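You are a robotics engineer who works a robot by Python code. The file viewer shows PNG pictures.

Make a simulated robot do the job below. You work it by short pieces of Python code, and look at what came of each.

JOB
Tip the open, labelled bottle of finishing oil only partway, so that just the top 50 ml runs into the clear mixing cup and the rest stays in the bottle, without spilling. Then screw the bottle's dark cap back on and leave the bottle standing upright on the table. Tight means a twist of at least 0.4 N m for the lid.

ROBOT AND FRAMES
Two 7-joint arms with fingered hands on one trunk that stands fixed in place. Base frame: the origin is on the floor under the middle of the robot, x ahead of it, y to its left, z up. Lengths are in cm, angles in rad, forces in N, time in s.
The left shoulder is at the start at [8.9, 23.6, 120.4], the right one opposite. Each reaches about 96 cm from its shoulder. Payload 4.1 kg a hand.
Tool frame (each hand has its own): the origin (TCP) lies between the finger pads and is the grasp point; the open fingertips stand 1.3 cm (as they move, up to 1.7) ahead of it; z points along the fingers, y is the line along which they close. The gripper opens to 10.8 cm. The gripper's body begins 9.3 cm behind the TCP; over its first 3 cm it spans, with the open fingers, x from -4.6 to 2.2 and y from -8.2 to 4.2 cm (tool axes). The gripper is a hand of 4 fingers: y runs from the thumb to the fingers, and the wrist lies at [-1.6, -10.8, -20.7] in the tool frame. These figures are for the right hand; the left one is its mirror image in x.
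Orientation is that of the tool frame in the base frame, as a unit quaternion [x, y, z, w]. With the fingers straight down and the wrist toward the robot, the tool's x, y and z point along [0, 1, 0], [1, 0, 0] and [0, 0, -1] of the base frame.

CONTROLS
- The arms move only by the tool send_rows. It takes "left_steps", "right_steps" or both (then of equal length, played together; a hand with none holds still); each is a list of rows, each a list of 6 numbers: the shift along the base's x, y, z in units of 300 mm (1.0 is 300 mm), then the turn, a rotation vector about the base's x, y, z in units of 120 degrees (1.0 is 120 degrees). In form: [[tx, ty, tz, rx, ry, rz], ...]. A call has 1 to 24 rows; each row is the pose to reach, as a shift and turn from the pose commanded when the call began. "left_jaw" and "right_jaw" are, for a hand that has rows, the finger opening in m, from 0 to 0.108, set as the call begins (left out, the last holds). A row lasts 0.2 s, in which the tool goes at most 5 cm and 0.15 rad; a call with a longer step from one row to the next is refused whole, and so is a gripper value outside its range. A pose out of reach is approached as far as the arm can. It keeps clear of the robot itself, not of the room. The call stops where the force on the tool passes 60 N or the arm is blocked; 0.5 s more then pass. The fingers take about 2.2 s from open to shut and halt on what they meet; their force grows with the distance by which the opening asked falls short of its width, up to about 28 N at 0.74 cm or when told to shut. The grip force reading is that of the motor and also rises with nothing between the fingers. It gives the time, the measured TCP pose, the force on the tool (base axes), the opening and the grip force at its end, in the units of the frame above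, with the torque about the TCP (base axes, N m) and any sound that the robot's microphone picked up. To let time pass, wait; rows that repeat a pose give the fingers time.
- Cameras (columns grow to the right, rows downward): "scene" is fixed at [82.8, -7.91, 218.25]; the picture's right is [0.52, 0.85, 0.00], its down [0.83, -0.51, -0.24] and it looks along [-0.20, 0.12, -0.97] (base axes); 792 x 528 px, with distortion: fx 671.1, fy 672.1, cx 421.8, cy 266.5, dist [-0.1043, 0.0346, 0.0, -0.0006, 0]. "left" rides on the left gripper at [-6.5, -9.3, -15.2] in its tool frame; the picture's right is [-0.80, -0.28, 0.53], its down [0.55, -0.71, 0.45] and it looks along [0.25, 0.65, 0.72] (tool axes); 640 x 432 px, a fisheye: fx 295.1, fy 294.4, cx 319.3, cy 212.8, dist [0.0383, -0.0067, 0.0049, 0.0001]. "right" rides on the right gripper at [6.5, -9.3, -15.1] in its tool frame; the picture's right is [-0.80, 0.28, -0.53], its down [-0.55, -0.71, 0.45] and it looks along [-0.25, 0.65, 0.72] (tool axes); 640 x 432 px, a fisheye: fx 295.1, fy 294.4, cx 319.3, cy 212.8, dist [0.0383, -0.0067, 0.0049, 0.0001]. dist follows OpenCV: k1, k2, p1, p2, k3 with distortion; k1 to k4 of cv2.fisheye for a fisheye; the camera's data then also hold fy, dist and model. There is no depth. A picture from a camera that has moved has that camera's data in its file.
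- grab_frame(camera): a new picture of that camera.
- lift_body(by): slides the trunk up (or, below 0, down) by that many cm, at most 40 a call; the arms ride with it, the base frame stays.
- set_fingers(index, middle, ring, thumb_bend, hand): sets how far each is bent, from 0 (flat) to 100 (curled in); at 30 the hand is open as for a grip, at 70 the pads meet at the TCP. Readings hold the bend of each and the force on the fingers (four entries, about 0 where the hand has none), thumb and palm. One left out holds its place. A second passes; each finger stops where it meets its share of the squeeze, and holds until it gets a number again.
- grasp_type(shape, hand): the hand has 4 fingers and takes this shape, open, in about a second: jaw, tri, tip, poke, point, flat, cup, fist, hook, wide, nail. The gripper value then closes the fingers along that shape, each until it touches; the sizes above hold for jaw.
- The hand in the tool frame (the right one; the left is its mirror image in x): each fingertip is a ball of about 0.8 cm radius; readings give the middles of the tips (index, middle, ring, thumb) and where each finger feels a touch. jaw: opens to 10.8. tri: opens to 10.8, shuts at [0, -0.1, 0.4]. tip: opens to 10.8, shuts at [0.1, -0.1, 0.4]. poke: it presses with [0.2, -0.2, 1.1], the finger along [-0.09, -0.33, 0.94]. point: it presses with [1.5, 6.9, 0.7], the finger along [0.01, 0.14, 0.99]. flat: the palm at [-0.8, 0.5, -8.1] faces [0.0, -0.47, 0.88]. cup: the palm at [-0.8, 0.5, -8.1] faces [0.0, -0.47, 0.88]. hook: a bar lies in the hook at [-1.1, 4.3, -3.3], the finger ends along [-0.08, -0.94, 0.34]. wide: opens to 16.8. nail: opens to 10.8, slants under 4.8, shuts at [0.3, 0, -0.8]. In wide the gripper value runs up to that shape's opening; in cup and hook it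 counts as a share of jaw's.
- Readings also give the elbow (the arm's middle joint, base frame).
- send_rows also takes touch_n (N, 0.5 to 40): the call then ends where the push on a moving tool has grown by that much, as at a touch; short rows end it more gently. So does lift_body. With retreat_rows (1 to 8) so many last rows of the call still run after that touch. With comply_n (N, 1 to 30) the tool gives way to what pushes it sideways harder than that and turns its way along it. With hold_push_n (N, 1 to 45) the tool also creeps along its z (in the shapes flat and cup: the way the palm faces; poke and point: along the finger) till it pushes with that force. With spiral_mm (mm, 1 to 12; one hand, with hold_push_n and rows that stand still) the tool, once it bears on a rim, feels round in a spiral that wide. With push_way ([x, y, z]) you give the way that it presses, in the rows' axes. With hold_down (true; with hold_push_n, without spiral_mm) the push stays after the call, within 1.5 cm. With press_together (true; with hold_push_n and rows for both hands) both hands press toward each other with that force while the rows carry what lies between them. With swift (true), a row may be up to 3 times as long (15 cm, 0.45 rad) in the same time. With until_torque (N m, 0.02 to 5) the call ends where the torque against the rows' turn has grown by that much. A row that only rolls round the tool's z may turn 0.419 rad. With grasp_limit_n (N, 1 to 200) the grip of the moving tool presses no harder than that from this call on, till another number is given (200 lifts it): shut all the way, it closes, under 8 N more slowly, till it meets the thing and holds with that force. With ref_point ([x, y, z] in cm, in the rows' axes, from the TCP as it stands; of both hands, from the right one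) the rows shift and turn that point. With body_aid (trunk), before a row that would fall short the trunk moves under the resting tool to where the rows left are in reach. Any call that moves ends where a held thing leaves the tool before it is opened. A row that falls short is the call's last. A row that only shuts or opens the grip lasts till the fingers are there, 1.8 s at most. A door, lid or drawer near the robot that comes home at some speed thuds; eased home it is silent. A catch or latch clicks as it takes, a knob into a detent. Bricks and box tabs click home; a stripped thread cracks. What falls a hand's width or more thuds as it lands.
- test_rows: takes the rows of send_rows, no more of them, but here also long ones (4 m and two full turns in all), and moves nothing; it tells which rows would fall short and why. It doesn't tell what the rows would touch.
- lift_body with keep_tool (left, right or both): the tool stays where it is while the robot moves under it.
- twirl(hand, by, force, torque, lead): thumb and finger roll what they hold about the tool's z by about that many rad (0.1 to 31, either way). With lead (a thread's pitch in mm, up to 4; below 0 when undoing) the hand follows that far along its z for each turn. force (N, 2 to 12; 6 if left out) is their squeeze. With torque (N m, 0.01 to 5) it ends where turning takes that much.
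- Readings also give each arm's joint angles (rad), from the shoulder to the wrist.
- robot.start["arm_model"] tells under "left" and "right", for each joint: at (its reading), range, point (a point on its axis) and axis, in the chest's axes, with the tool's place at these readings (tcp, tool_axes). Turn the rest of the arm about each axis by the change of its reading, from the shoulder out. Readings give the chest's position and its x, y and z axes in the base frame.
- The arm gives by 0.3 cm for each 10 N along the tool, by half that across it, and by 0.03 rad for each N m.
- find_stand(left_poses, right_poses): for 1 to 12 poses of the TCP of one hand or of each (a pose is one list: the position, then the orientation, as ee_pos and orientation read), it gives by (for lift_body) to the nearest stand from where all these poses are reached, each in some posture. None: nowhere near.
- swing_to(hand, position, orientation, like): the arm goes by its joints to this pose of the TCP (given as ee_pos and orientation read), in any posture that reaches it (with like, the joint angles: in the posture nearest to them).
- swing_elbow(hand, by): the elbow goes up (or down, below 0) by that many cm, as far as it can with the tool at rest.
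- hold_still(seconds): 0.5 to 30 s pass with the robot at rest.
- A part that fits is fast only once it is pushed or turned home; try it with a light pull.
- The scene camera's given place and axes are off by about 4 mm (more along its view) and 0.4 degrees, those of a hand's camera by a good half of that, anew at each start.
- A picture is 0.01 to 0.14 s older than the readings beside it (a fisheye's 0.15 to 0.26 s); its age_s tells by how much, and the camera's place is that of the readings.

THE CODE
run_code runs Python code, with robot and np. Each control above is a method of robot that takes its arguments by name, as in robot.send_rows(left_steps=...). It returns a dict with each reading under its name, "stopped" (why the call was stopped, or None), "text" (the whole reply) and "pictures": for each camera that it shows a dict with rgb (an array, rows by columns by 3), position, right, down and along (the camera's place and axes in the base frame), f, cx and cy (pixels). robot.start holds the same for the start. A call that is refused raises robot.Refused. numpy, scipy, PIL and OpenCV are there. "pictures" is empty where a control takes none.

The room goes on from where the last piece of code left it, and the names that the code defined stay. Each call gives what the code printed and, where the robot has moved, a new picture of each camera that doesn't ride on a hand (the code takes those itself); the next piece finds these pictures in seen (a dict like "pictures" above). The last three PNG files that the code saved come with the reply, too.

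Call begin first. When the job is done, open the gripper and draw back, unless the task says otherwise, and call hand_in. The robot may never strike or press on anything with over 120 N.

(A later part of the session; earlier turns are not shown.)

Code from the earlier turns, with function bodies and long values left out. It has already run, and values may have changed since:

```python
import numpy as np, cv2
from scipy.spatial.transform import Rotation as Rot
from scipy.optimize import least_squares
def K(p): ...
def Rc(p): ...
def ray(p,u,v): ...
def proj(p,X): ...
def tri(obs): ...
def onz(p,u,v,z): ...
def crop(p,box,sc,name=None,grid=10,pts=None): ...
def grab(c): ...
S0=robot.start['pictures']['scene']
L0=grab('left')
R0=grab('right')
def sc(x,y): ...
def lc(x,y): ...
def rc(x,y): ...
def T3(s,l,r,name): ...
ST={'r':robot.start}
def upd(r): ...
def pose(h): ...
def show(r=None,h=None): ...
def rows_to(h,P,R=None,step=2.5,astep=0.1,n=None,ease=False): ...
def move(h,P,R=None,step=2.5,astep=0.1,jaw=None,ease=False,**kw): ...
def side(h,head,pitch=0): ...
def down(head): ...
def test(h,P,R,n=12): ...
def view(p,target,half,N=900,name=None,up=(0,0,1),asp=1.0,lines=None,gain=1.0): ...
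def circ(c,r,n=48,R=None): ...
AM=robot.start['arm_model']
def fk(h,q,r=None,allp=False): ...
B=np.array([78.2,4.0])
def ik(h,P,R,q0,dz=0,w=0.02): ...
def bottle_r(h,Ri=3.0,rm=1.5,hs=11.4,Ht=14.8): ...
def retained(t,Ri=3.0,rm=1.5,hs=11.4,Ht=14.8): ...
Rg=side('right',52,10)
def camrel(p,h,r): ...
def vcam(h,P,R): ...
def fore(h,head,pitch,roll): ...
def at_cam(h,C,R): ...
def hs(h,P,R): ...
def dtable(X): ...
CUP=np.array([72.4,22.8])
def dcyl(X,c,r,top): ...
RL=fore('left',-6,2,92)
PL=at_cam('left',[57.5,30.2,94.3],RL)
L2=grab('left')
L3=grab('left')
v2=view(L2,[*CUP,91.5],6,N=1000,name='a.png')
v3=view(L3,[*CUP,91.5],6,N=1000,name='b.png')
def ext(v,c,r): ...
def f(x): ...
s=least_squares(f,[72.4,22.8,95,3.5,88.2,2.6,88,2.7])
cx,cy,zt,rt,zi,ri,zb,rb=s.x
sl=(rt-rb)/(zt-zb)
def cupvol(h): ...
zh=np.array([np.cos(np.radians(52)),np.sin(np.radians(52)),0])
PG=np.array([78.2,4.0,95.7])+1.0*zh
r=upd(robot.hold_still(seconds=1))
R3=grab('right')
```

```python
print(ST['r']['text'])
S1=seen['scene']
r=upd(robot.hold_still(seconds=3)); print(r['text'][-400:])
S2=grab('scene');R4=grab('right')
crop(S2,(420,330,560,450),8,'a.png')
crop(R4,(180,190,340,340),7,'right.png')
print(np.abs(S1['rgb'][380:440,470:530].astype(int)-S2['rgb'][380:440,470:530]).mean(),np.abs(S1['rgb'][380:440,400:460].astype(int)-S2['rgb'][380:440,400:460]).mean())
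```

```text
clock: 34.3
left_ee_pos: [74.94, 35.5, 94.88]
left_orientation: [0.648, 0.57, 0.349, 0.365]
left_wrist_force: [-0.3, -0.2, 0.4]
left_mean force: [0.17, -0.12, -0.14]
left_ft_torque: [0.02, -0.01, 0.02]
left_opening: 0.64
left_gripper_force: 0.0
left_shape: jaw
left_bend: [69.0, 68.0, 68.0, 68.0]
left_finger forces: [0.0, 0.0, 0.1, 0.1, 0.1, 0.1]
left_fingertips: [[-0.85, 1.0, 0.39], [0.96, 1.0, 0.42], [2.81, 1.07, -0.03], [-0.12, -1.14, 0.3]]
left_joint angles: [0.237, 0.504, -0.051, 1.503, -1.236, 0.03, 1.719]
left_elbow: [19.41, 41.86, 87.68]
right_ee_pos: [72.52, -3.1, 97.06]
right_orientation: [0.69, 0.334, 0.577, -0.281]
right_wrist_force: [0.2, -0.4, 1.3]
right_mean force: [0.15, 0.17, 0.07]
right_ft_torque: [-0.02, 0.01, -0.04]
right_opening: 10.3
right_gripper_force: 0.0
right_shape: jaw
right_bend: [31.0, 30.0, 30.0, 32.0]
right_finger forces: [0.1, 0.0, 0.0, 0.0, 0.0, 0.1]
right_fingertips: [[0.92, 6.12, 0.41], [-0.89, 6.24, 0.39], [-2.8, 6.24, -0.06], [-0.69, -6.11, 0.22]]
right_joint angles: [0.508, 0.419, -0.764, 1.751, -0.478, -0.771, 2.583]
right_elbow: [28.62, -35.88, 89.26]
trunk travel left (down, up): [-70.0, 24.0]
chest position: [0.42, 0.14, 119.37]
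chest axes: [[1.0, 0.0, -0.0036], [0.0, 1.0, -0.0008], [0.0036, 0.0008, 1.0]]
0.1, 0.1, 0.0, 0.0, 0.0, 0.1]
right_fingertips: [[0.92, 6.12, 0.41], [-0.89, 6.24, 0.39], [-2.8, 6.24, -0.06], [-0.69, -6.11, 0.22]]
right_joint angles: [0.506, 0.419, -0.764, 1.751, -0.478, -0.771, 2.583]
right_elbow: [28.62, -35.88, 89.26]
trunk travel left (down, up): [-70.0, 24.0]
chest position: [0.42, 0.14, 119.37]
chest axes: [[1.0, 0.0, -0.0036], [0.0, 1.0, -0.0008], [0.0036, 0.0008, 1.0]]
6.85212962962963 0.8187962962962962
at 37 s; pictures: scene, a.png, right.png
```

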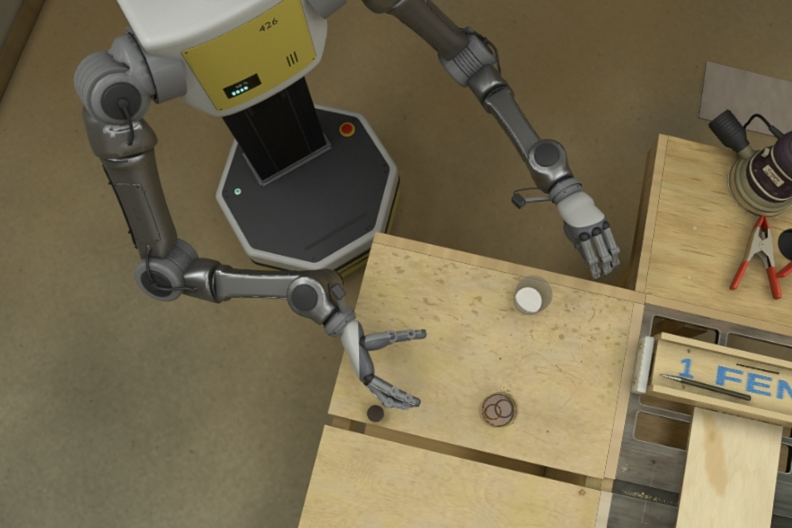

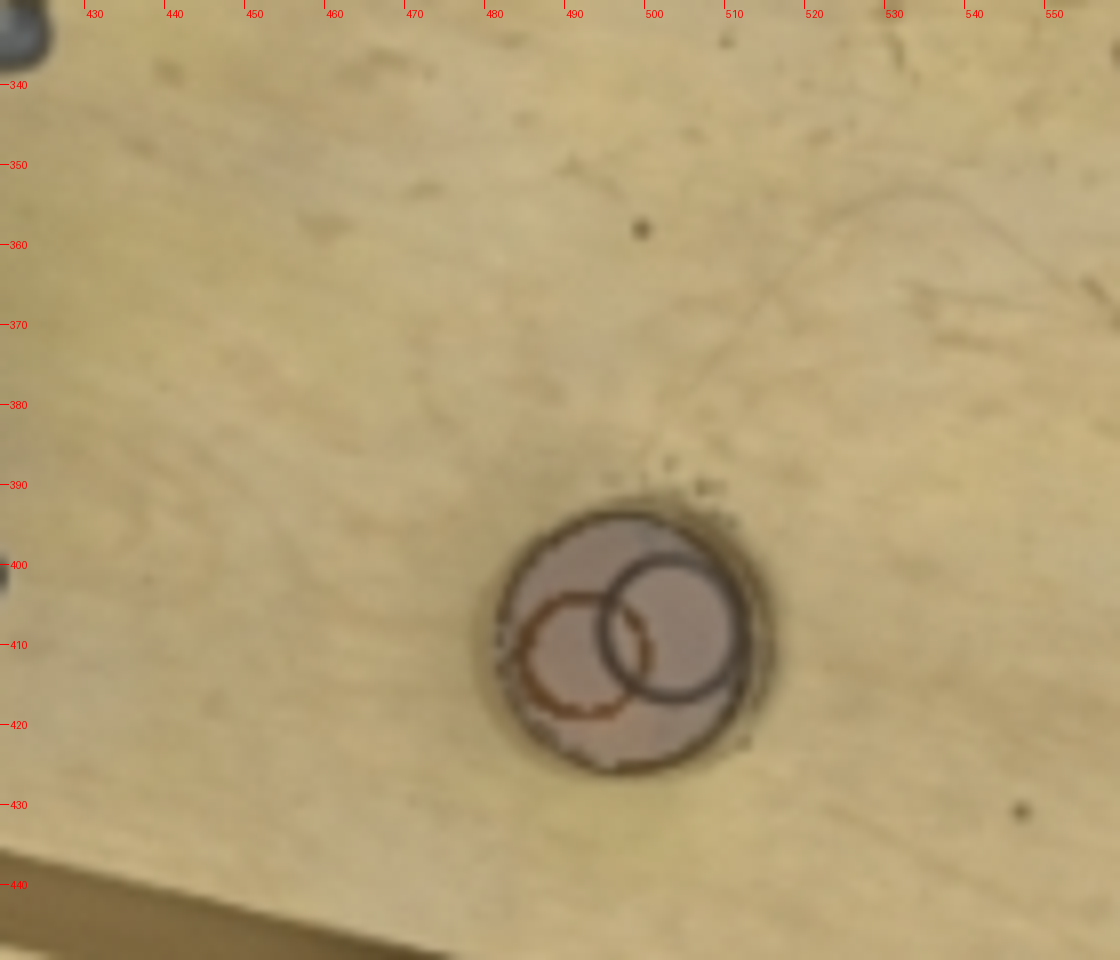

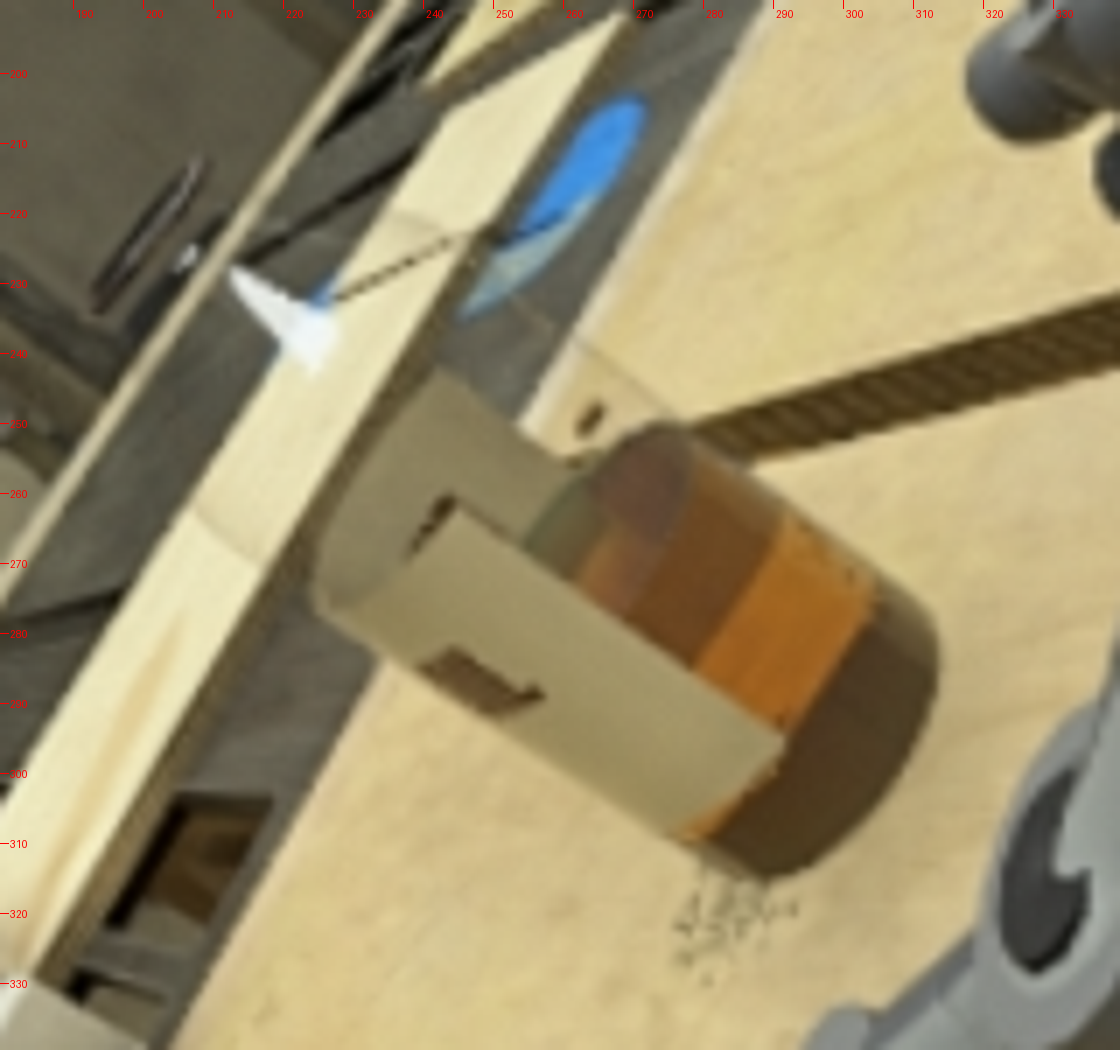

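```python
X,e=tri([(S2,503.6,407.9),(R4,200.6,223.3)]);print(X,e)
print('scene shift',onz(S2,503.6,407.9,103.1)-onz(S0,*sc(648,645),103.1))
B1=B+(onz(S2,503.6,407.9,103.1)-onz(S0,*sc(648,645),103.1))[:2];print(B1)
v=view(R4,[*B1,95],10,N=1100,name='b.png',lines=[circ([*B1,88.1],3.1),circ([*B1,94.05],3.0),circ([*B1,103.1],1.55)])
PG=np.array([*B1,95.7])+1.0*zh
test('right',PG,Rg)
q,e,pts=ik('right',PG,Rg,np.array(ST['r']['right_joint angles']));print(q.round(2),e,pts.round(0))
```

```text
[ 87.08411713   5.61731814 103.00874018] [array([-0.4,  0.5]), array([-0.7,  0.7])]
scene shift [8.67647318 1.42686996 0.        ]
[86.87647318  5.42686996]
every row is in reach
right fingertips at the last pose, as now bent (base frame): [[92.7, 2.8, 96.7], [92.6, 2.5, 94.9], [92.2, 1.9, 93.1], [82.8, 9.9, 95.1]]
[ 0.85  0.11 -0.69  0.91 -0.73 -0.42  2.86] 0.0012588553793685163 [[  7. -16. 119.]
 [  9. -24. 120.]
 [ 17. -24. 112.]
 [ 38. -21.  96.]
 [ 48. -16.  93.]
 [ 66.  -3.  98.]
 [ 72.  -2.  97.]]
at 37 s; pictures: scene, b.png
```

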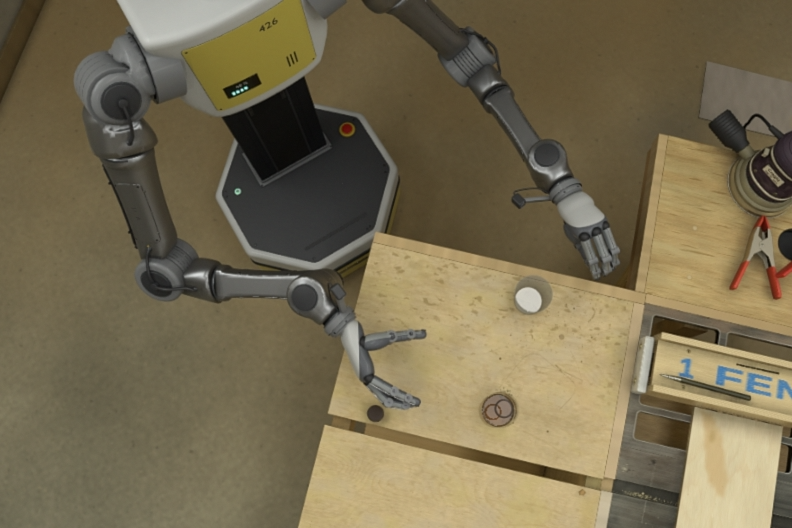

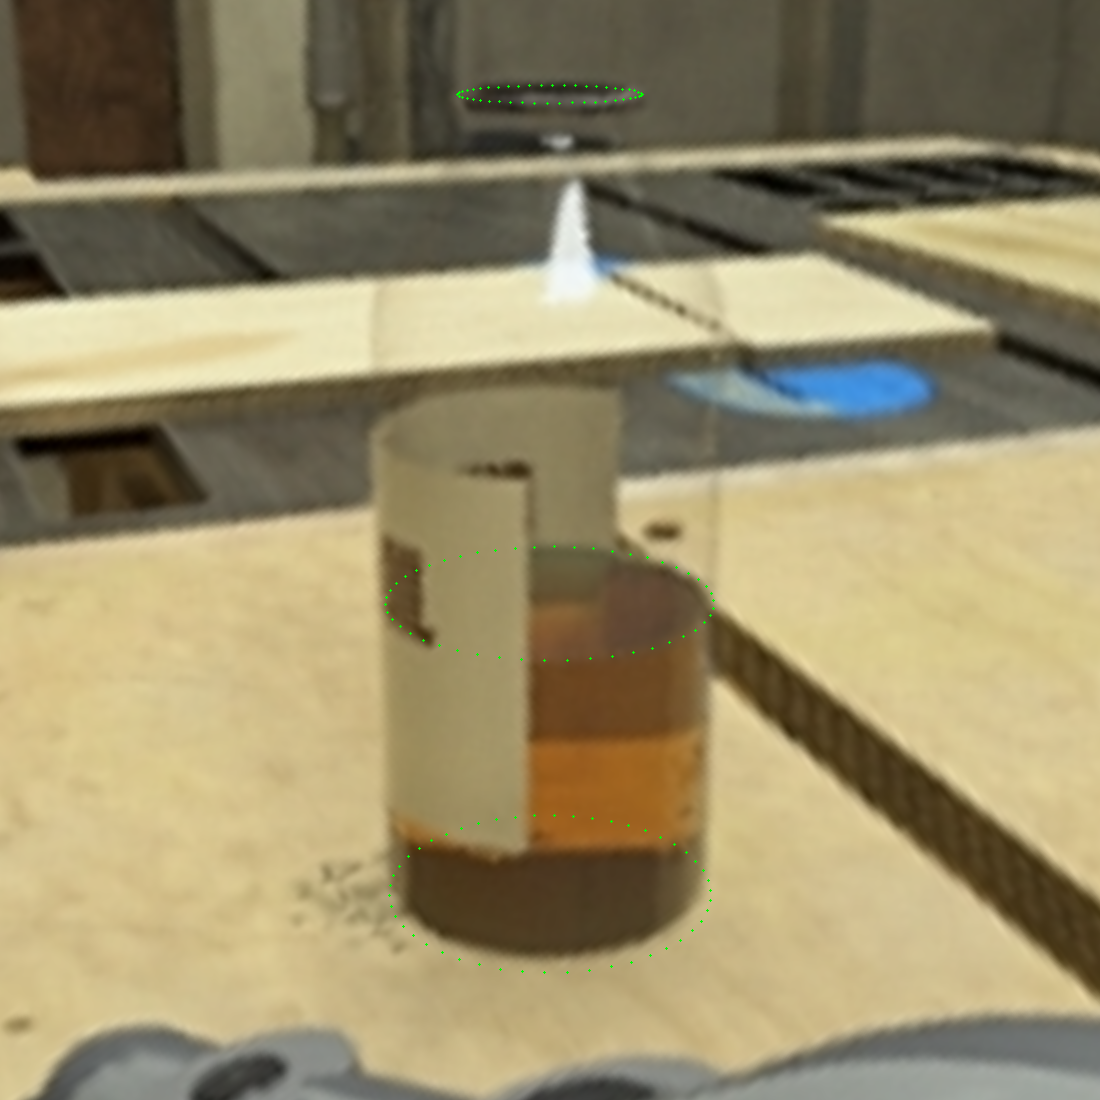

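```python
r=move('right',PG-6.5*zh+[0,0,0.3],Rg,step=1.2)
r=upd(robot.hold_still(seconds=1.5))
show(r,'right')
print(fk('right',r['right_joint angles'],allp=True)[2].round(0))
R5=grab('right')
v=view(R5,[*B1,95],10,N=1100,name='b.png',lines=[circ([*B1,88.1],3.1),circ([*B1,94.05],3.0),circ([*B1,103.1],1.55)])
```

```text
right at [83.55  0.96 96.05] err 0.15 ang 0.002 stop None F [0.0, -0.6, -0.4]
t 42.0 stopped None
right {'ee_pos': [83.63, 1.16, 96.02], 'orientation': [0.689, 0.336, 0.577, -0.282], 'wrist_force': [-0.3, 0.1, -0.7], 'mean force': [0.19, 0.24, 0.05], 'ft_torque': [0.02, 0.03, 0.01], 'opening': 10.3, 'gripper_force': 0.0, 'shape': 'jaw', 'bend': [31.0, 30.0, 30.0, 32.0], 'finger forces': [0.1, 0.0, 0.0, 0.2, 0.1, 0.1], 'fingertips': [[0.92, 6.12, 0.41], [-0.89, 6.24, 0.39], [-2.8, 6.24, -0.06], [-0.69, -6.11, 0.22]], 'joint angles': [0.695, 0.211, -0.649, 1.262, -0.518, -0.525, 2.58], 'elbow': [34.67, -26.9, 92.01]}
[[  7. -16. 119.]
 [  8. -24. 120.]
 [ 16. -25. 111.]
 [ 35. -27.  92.]
 [ 44. -21.  90.]
 [ 62.  -9.  99.]
 [ 67.  -7.  98.]]
at 42 s; pictures: scene, b.png
```

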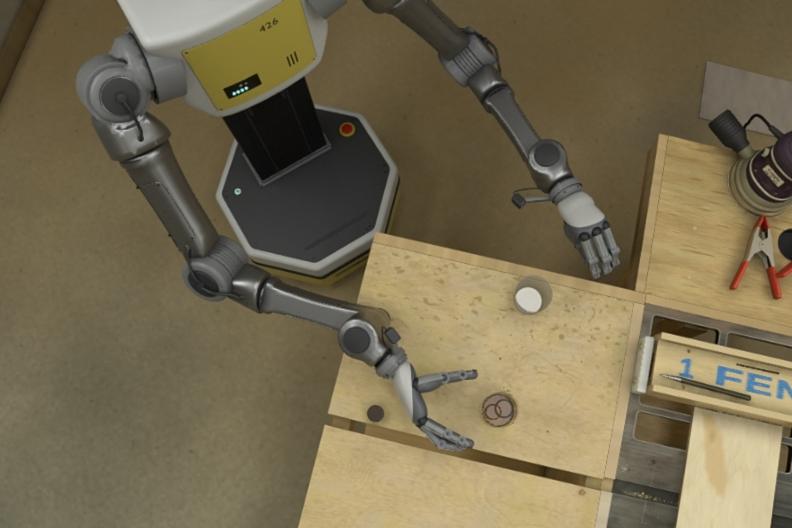

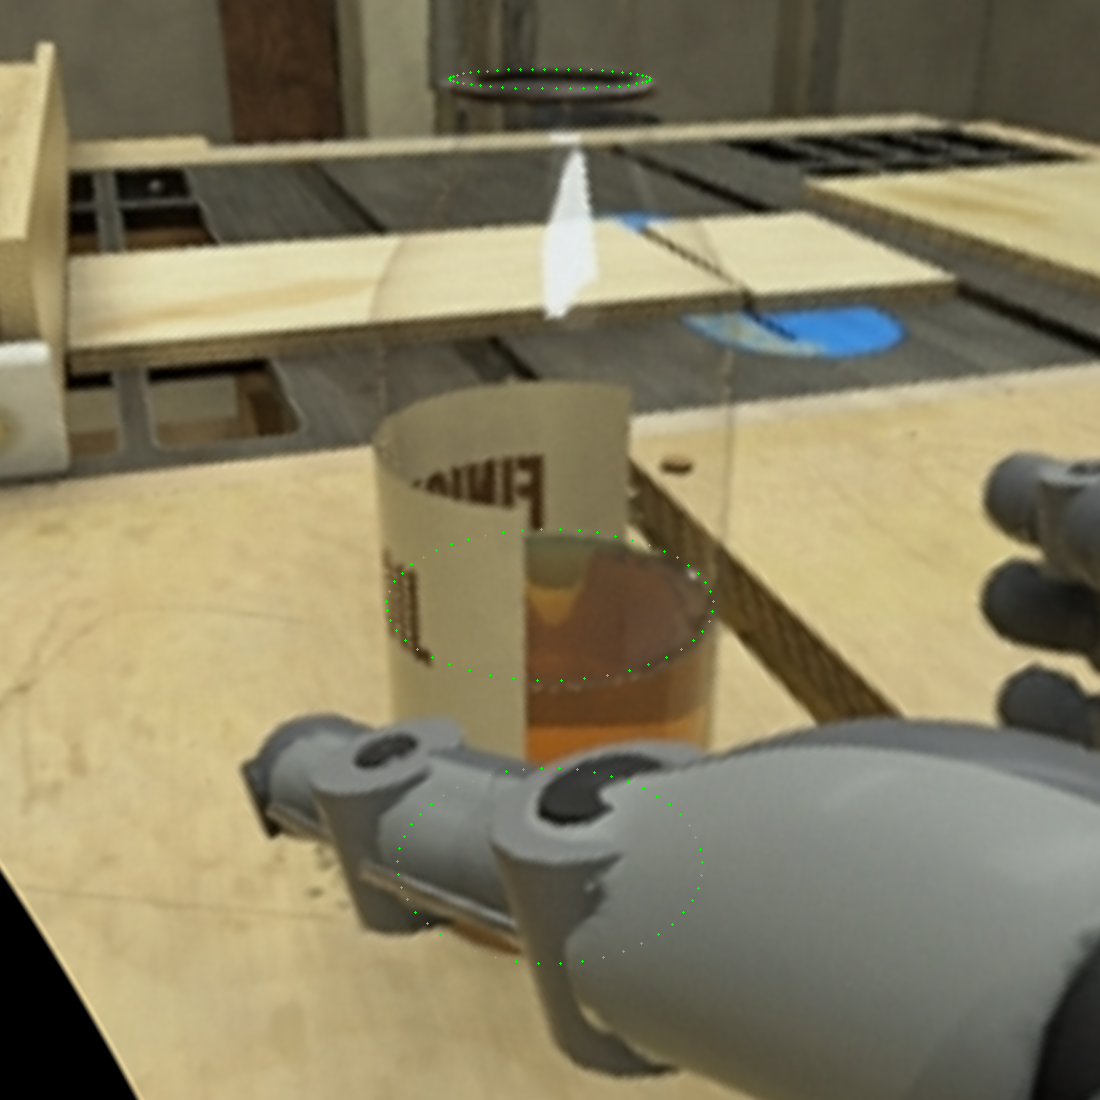

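```python
r=move('right',PG,Rg,step=0.6,touch_n=3)
Z=[]
for i in range(3):
    r=upd(robot.hold_still(seconds=10));Z.append(r['right_mean force']);print(r['right_mean force'],r['right_ft_torque'],r['left_mean force'])
show(r,'right')
print(fk('right',r['right_joint angles'],allp=True)[2].round(0))
R6=grab('right')
v=view(R6,[*B1,95],10,N=1100,name='b.png',lines=[circ([*B1,88.1],3.1),circ([*B1,94.05],3.0),circ([*B1,103.1],1.55)])
crop(grab('scene'),(420,340,560,460),8,'a.png')
```

```text
right at [87.46  6.13 95.98] err 0.29 ang 0.005 stop None F [0.0, -0.2, 0.3]
[-0.01, 0.08, 0.0] [-0.01, 0.01, -0.02] [0.01, 0.0, -0.05]
[-0.06, 0.1, -0.02] [-0.04, -0.02, 0.0] [0.02, 0.06, -0.03]
[0.03, -0.05, -0.08] [0.0, -0.01, -0.02] [-0.03, -0.02, 0.03]
t 75.0 stopped None
right {'ee_pos': [87.47, 6.11, 95.98], 'orientation': [0.688, 0.337, 0.578, -0.282], 'wrist_force': [-0.4, 0.3, -0.3], 'mean force': [0.03, -0.05, -0.08], 'ft_torque': [0.0, -0.01, -0.02], 'opening': 10.3, 'gripper_force': 0.0, 'shape': 'jaw', 'bend': [31.0, 30.0, 30.0, 32.0], 'finger forces': [0.0, 0.0, 0.1, 0.0, 0.1, 0.0], 'fingertips': [[0.92, 6.12, 0.41], [-0.94, 6.17, 0.4], [-2.8, 6.24, -0.06], [-0.69, -6.11, 0.22]], 'joint angles': [0.817, 0.061, -0.578, 0.948, -0.707, -0.405, 2.71], 'elbow': [37.11, -20.38, 94.72]}
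[[  7. -17. 119.]
 [  9. -24. 120.]
 [ 17. -23. 112.]
 [ 37. -20.  95.]
 [ 47. -15.  92.]
 [ 66.  -4.  98.]
 [ 71.  -2.  98.]]
at 75 s; hardest press of base, trunk or arm so far: 32 N; pictures: scene, b.png, a.png
```

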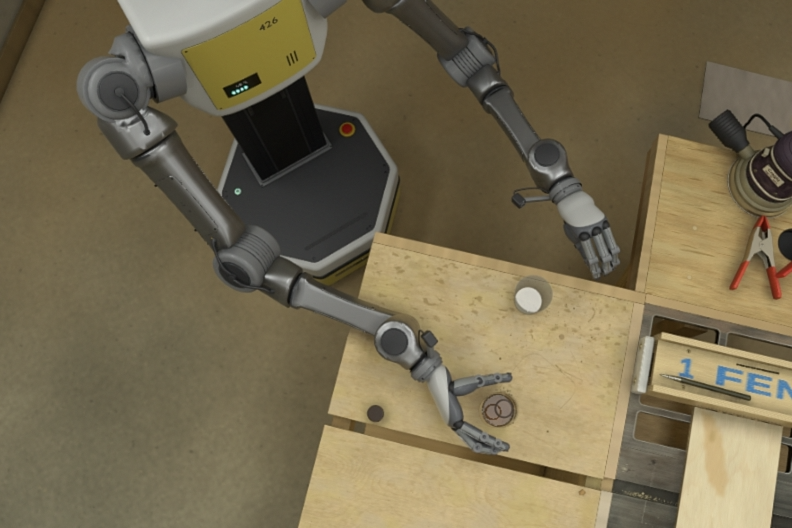

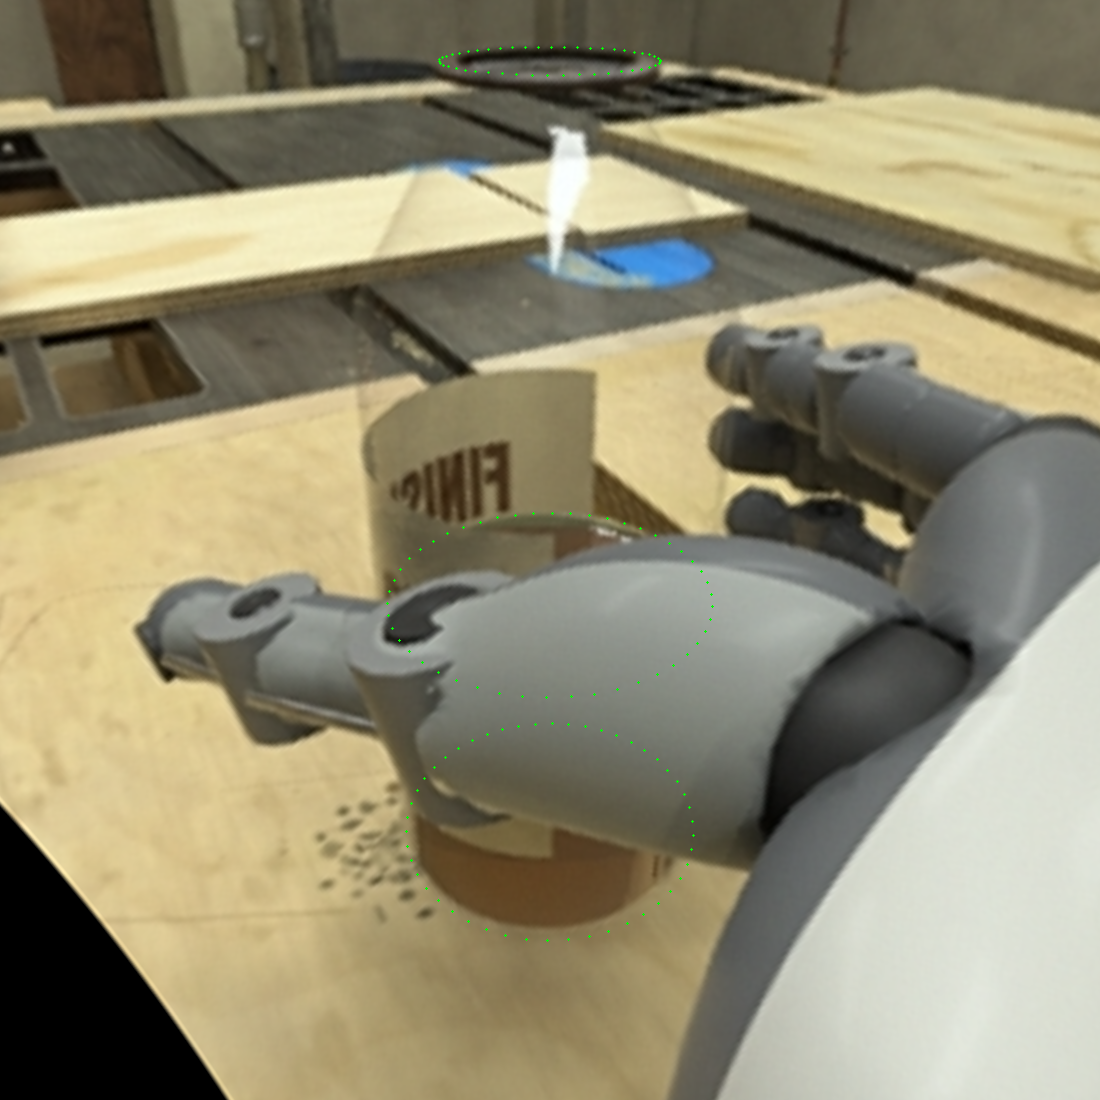

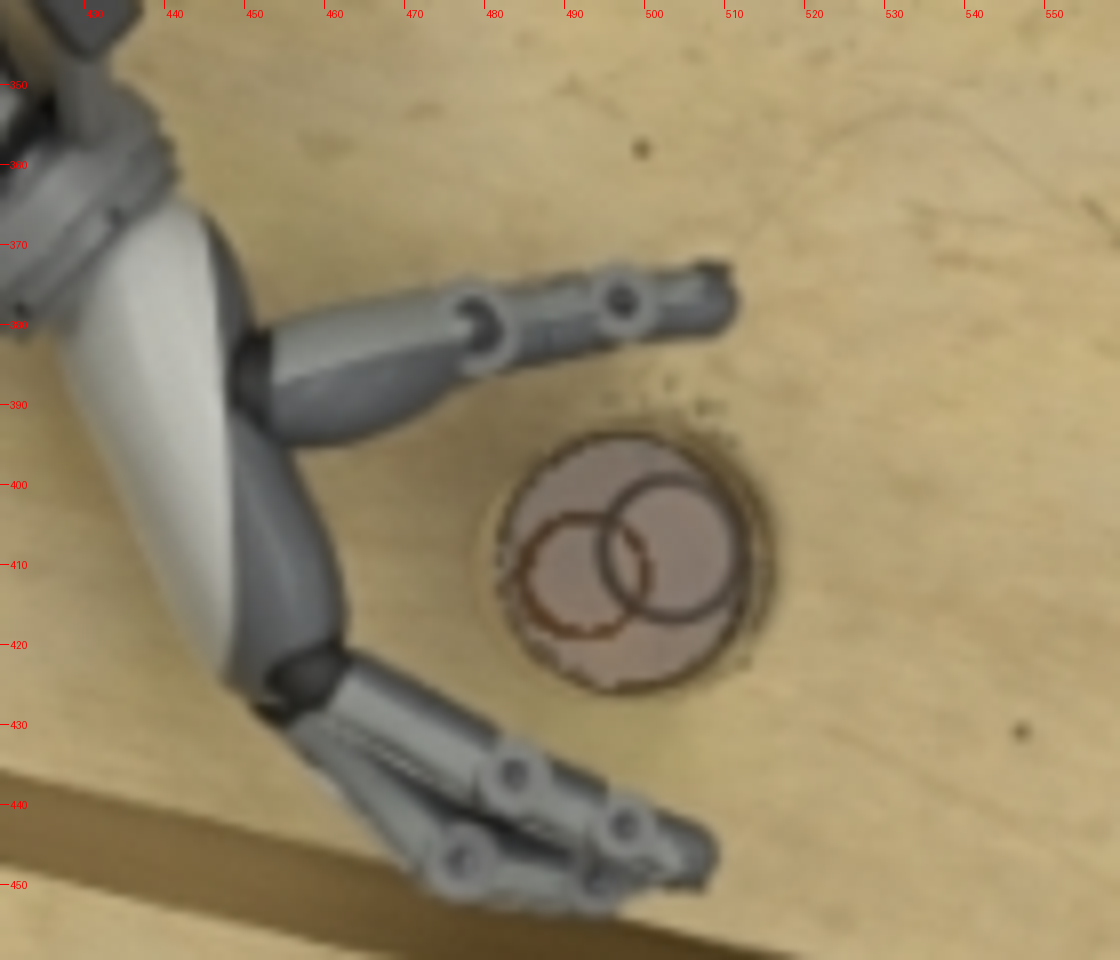

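```python
p,Rm=pose('right')
r=upd(robot.send_rows(right_steps=[[0,0,0.6/30,0,0,0],[0,0,1.2/30,0,0,0]]))
print(r['right_ee_pos'],r['right_elbow'])
r=upd(robot.swing_elbow(hand='right',by=12))
show(r,'right')
print(fk('right',r['right_joint angles'],allp=True)[2].round(0))
```

```text
[87.61, 6.08, 97.02] [37.26, -20.73, 94.92]
t 76.6 stopped None
right {'ee_pos': [87.62, 6.04, 97.03], 'orientation': [0.688, 0.335, 0.579, -0.281], 'wrist_force': [0.3, -0.8, -0.5], 'ft_torque': [-0.01, 0.0, 0.04], 'opening': 10.3, 'gripper_force': 0.1, 'shape': 'jaw', 'bend': [31.0, 30.0, 30.0, 32.0], 'finger forces': [0.0, 0.0, 0.0, 0.0, 0.0, 0.0], 'fingertips': [[0.92, 6.12, 0.41], [-0.94, 6.17, 0.4], [-2.8, 6.24, -0.06], [-0.69, -6.11, 0.22]], 'joint angles': [0.906, 0.213, -0.869, 1.002, -0.62, -0.518, 2.964], 'elbow': [39.79, -24.47, 97.49]}
[[  7. -16. 119.]
 [  9. -24. 120.]
 [ 18. -25. 113.]
 [ 40. -25.  98.]
 [ 49. -19.  95.]
 [ 66.  -4.  99.]
 [ 71.  -2.  99.]]
at 77 s; hardest press of base, trunk or arm so far: 32 N; pictures: scene
```

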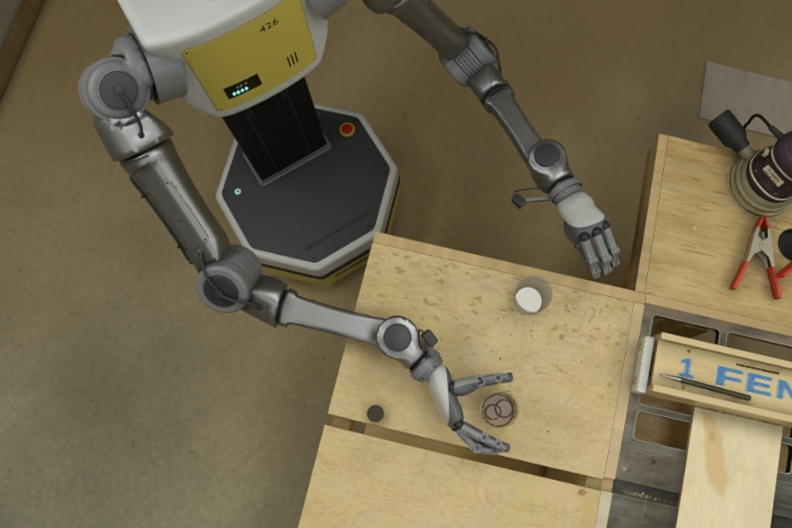

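```python
RL2=fore('left',-30,2,92); PL2=at_cam('left',[42,34,93],RL2);print(PL2)
r=move('left',[66,37,96],RL,step=2)
r=move('left',PL2,RL2,step=2)
r=upd(robot.hold_still(seconds=0.5))
L4=grab('left')
pts=fk('right',r['right_joint angles'],allp=True)[2]
v=view(L4,[64,-5,95],22,N=800,asp=1.6,name='a.png',lines=[pts[3:],circ([66,-4,88.05],4)])
```

```text
[60.65599786 30.87711957 93.66622945]
left at [65.93 36.98 96.32] err 0.33 ang 0.002 stop None F [-0.5, 0.1, 0.3]
left at [60.82 30.92 93.44] err 0.28 ang 0.003 stop None F [0.5, 0.2, -0.8]
at 81 s; hardest press of base, trunk or arm so far: 32 N; pictures: scene, a.png
```

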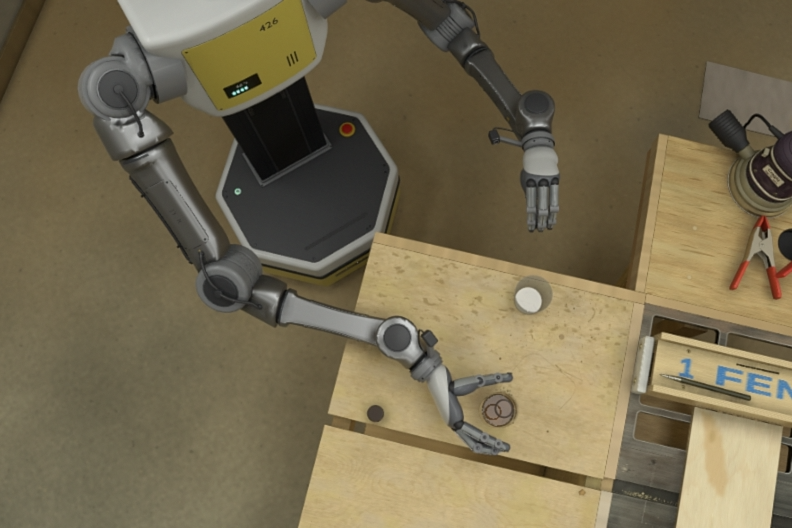

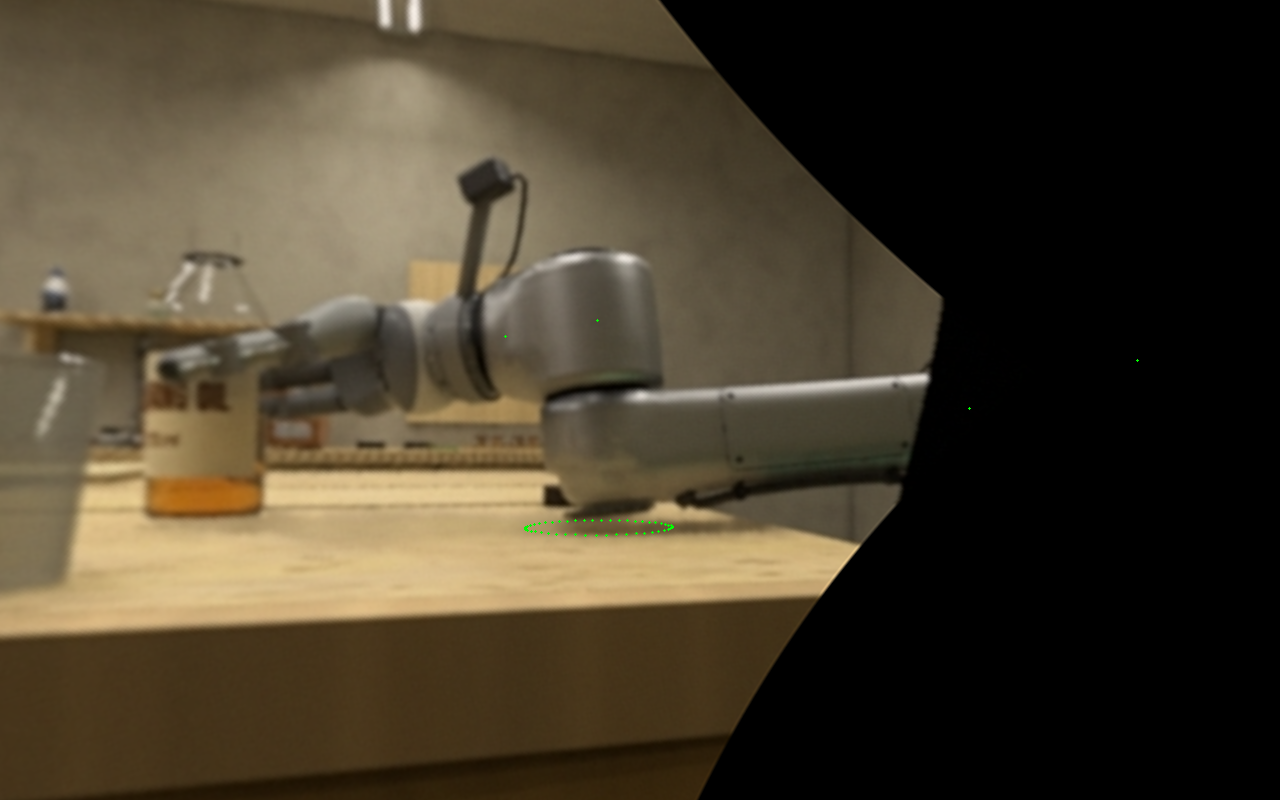

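```python
def axes(h,q,r=None):
    r=r or ST['r']; m=AM[h]; C=np.array(r['chest axes']).T; R=np.eye(3); out=[]
    for i in range(7):
        ax=np.array(m['axis'][i]);ax/=np.linalg.norm(ax); out.append(C@R@ax); R=R@Rot.from_rotvec(ax*(q[i]-m['at'][i])).as_matrix()
    return np.array(out)
print('right a6',axes('right',r['right_joint angles'])[5].round(2),'left a6',axes('left',r['left_joint angles'])[5].round(2), r['left_joint angles'])
print('left start a6',axes('left',robot.start['left_joint angles'])[5].round(2),'right start',axes('right',robot.start['right_joint angles'])[5].round(2))
```

```text
right a6 [ 0.15 -0.04  0.99] left a6 [ 0.14 -0.02 -0.99] [-0.035, 0.518, 0.054, 1.744, -1.03, 0.496, 1.587]
left start a6 [-0.64 -0.6  -0.48] right start [-0.7   0.49 -0.53]
at 81 s; hardest press of base, trunk or arm so far: 32 N; pictures: none, as the robot has not moved
```

```python
def armclear(h,q,r=None):
    r=r or ST['r'];p,RR,pts=fk(h,q,r,True);A=axes(h,q,r);d=A[5]*(-1 if h=='right' else 1)
    w=pts[5];X=[w+d*7.3,w];rr=[3.6,4.5]
    for t in np.linspace(0,1,6): X.append((w+d*6.5)*(1-t)+(pts[4]+d*3)*t); rr.append(4.0)
    X.append(pts[3]);rr.append(7)
    return (dtable(np.array(X))-np.array(rr)).min().round(1)
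print('now',armclear('right',r['right_joint angles']))
Rg=side('right',52,16);PG=np.array([*B1,96.5])+1.0*zh
q0,e,pts=ik('right',PG,Rg,np.array(r['right_joint angles']));print(q0.round(2),e,armclear('right',q0))
m_t=Rg.inv().apply(np.array([*B1,103.05])-PG);u_t=Rg.inv().apply([0,0,1])
def pourpose(H,al,th,lip):
    R=Rot.from_rotvec([0,0,np.radians(H-52)])*Rg
    ph=np.radians(H-al+90);d=np.array([np.cos(ph),np.sin(ph),0]);k=np.cross([0,0,1],d)
    lip_t=m_t+1.55*R.inv().apply(d)
    R=Rot.from_rotvec(k*np.radians(th))*R
    return np.array(lip)-R.apply(lip_t),R,d
for H,al in [(52,37),(52,45),(62,45),(70,45),(70,37)]:
    q=q0.copy();print(H,al)
    for th,lz,back in [(0,106,10),(40,103,5),(65,100,1.5),(86,97.8,0.5)]:
        d=pourpose(H,al,th,[0,0,0])[2]
        P,R,d=pourpose(H,al,th,np.array([72.5,22.6,lz])-back*d)
        q,e,pts=ik('right',P,R,q);X,rr=hs('right',P,R)
        print('  ',th,P.round(1),q.round(2),round(e,1),'wrist',pts[5].round(0),'arm',armclear('right',q),'hand-table',(dtable(X)-rr).min().round(1),'hand-cup',(dcyl(X,CUP,3.6,95.1)-rr).min().round(1),'cam',X[-1].round(0),proj(vcam('right',P,R),[[*CUP,90],[*CUP,97]]).round(0).tolist())
```

```text
now 0.5
[ 0.95  0.24 -0.95  1.03 -0.4  -0.59  2.8 ] 0.00016870912476252942 2.0
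52 37
   0 [76.1 12.2 99.4] [ 0.85  0.22 -1.    1.47 -0.38 -0.99  2.68] 0.0 wrist [ 55.   3. 104.] arm 3.7 hand-table 7.6 hand-cup 6.8 cam [ 61.   8. 110.] [[304.0, 432.0], [238.0, 409.0]]
   40 [75.8 13.2 98.6] [ 1.02  0.23 -1.21  1.42 -0.39 -1.21  2.25] 0.0 wrist [ 54.   7. 104.] arm 4.8 hand-table 8.5 hand-cup 5.5 cam [ 59.  15. 107.] [[193.0, 414.0], [161.0, 335.0]]
   65 [75.3 15.2 98.1] [ 1.13  0.18 -1.36  1.33 -0.4  -1.31  1.98] 0.0 wrist [ 53.  12. 103.] arm 4.3 hand-table 8.1 hand-cup 3.3 cam [ 58.  20. 103.] [[163.0, 367.0], [186.0, 264.0]]
   86 [75.1 15.9 98.3] [ 1.21  0.14 -1.48  1.27 -0.4  -1.37  1.75] 0.0 wrist [ 52.  14. 102.] arm 3.5 hand-table 8.0 hand-cup 2.7 cam [57. 22. 99.] [[141.0, 321.0], [213.0, 223.0]]
52 45
   0 [74.5 11.9 99.4] [ 0.83  0.23 -1.01  1.53 -0.39 -1.02  2.67] 0.0 wrist [ 53.   3. 104.] arm 3.9 hand-table 7.6 hand-cup 6.7 cam [ 59.   8. 110.] [[297.0, 418.0], [235.0, 392.0]]
   40 [74.4 12.9 98.5] [ 1.03  0.23 -1.2   1.49 -0.28 -1.31  2.18] 0.0 wrist [ 53.   8. 106.] arm 6.5 hand-table 8.4 hand-cup 5.3 cam [ 58.  16. 108.] [[191.0, 394.0], [163.0, 322.0]]
   65 [74.2 15.  98. ] [ 1.16  0.15 -1.34  1.37 -0.23 -1.45  1.9 ] 0.0 wrist [ 52.  13. 106.] arm 7.2 hand-table 8.0 hand-cup 3.3 cam [ 58.  21. 105.] [[165.0, 351.0], [187.0, 259.0]]
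   86 [74.1 15.6 98.2] [ 1.25  0.09 -1.45  1.28 -0.19 -1.52  1.66] 0.0 wrist [ 52.  17. 105.] arm 7.1 hand-table 8.2 hand-cup 2.9 cam [ 57.  24. 101.] [[144.0, 309.0], [213.0, 221.0]]
62 45
   0 [76.3 12.4 99.4] [ 0.9   0.33 -1.06  1.47 -0.28 -0.78  2.69] 0.0 wrist [ 57.  -0. 104.] arm 4.8 hand-table 7.6 hand-cup 6.7 cam [ 62.   6. 110.] [[297.0, 417.0], [234.0, 392.0]]
   40 [76.1 13.4 98.5] [ 1.11  0.34 -1.3   1.48 -0.2  -1.08  2.24] 0.0 wrist [ 56.   5. 106.] arm 7.3 hand-table 8.4 hand-cup 5.4 cam [ 60.  13. 108.] [[191.0, 394.0], [163.0, 322.0]]
   65 [75.5 15.4 98. ] [ 1.23  0.26 -1.45  1.42 -0.17 -1.24  1.97] 0.0 wrist [ 54.  10. 106.] arm 7.2 hand-table 8.0 hand-cup 3.3 cam [ 58.  19. 105.] [[165.0, 351.0], [187.0, 259.0]]
   86 [75.2 16.  98.2] [ 1.33  0.2  -1.57  1.36 -0.14 -1.34  1.75] 0.0 wrist [ 53.  13. 105.] arm 6.7 hand-table 8.2 hand-cup 2.9 cam [ 57.  21. 101.] [[144.0, 309.0], [213.0, 221.0]]
70 45
   0 [77.7 13.1 99.4] [ 0.97  0.38 -1.12  1.39 -0.21 -0.57  2.71] 0.0 wrist [ 61.  -2. 104.] arm 5.1 hand-table 7.6 hand-cup 6.7 cam [ 65.   4. 110.] [[297.0, 417.0], [234.0, 392.0]]
   40 [77.3 14.  98.5] [ 1.18  0.4  -1.39  1.43 -0.17 -0.87  2.32] 0.0 wrist [ 58.   2. 106.] arm 7.4 hand-table 8.4 hand-cup 5.4 cam [ 61.  12. 108.] [[191.0, 394.0], [163.0, 321.0]]
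   65 [76.4 15.8 98. ] [ 1.3   0.33 -1.54  1.41 -0.16 -1.05  2.06] 0.0 wrist [ 56.   7. 106.] arm 7.3 hand-table 8.0 hand-cup 3.3 cam [ 59.  17. 105.] [[165.0, 350.0], [187.0, 258.0]]
   86 [76.1 16.5 98.2] [ 1.39  0.27 -1.67  1.38 -0.14 -1.17  1.85] 0.0 wrist [ 55.  10. 105.] arm 6.9 hand-table 8.2 hand-cup 2.9 cam [ 58.  19. 101.] [[144.0, 308.0], [213.0, 221.0]]
70 37
   0 [79.1 13.9 99.4] [ 1.    0.35 -1.12  1.31 -0.2  -0.53  2.72] 0.0 wrist [ 62.  -2. 104.] arm 5.1 hand-table 7.6 hand-cup 6.8 cam [ 66.   5. 110.] [[303.0, 431.0], [238.0, 408.0]]
   40 [78.6 14.7 98.6] [ 1.14  0.37 -1.34  1.32 -0.35 -0.75  2.4 ] 0.0 wrist [ 60.   2. 104.] arm 5.3 hand-table 8.5 hand-cup 5.5 cam [ 62.  12. 107.] [[192.0, 414.0], [161.0, 334.0]]
   65 [77.4 16.5 98.1] [ 1.22  0.32 -1.49  1.31 -0.41 -0.91  2.17] 0.0 wrist [ 57.   6. 103.] arm 4.6 hand-table 8.1 hand-cup 3.3 cam [ 59.  16. 103.] [[163.0, 366.0], [186.0, 263.0]]
   86 [77.  17.1 98.3] [ 1.3   0.29 -1.61  1.29 -0.45 -1.01  1.96] 0.0 wrist [ 56.   8. 102.] arm 4.1 hand-table 8.0 hand-cup 2.7 cam [58. 17. 99.] [[141.0, 321.0], [213.0, 222.0]]
at 81 s; hardest press of base, trunk or arm so far: 32 N; pictures: none, as the robot has not moved
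```

```python
PG=np.array([*B1,96.7])+1.0*zh
r=move('right',PG,Rg,step=0.5,astep=0.03)
r=upd(robot.hold_still(seconds=1))
show(r,'right');print(armclear('right',r['right_joint angles']))
L4=grab('left');v=view(L4,[74,0,95],16,N=700,asp=1.8,name='a.png')
R6=grab('right')
v=view(R6,[*B1,95],10,N=900,name='b.png',lines=[circ([*B1,88.1],3.1),circ([*B1,94.05],3.0),circ([*B1,103.05],1.55)])
```

```text
right at [87.4   6.17 96.65] err 0.11 ang 0.006 stop None F [0.7, -0.4, -0.4]
t 82.9 stopped None
right {'ee_pos': [87.37, 6.17, 96.67], 'orientation': [0.716, 0.35, 0.542, -0.265], 'wrist_force': [0.4, -0.1, 0.7], 'mean force': [0.22, -0.15, -0.18], 'ft_torque': [0.02, 0.01, -0.02], 'opening': 10.3, 'gripper_force': 0.1, 'shape': 'jaw', 'bend': [31.0, 30.0, 30.0, 32.0], 'finger forces': [0.0, 0.1, 0.0, 0.1, 0.0, 0.1], 'fingertips': [[0.92, 6.12, 0.41], [-0.94, 6.17, 0.4], [-2.8, 6.24, -0.06], [-0.69, -6.11, 0.22]], 'joint angles': [0.935, 0.236, -0.92, 1.065, -0.394, -0.607, 2.758], 'elbow': [40.56, -25.26, 98.7]}
2.2
at 83 s; hardest press of base, trunk or arm so far: 32 N; pictures: scene, a.png, b.png
```

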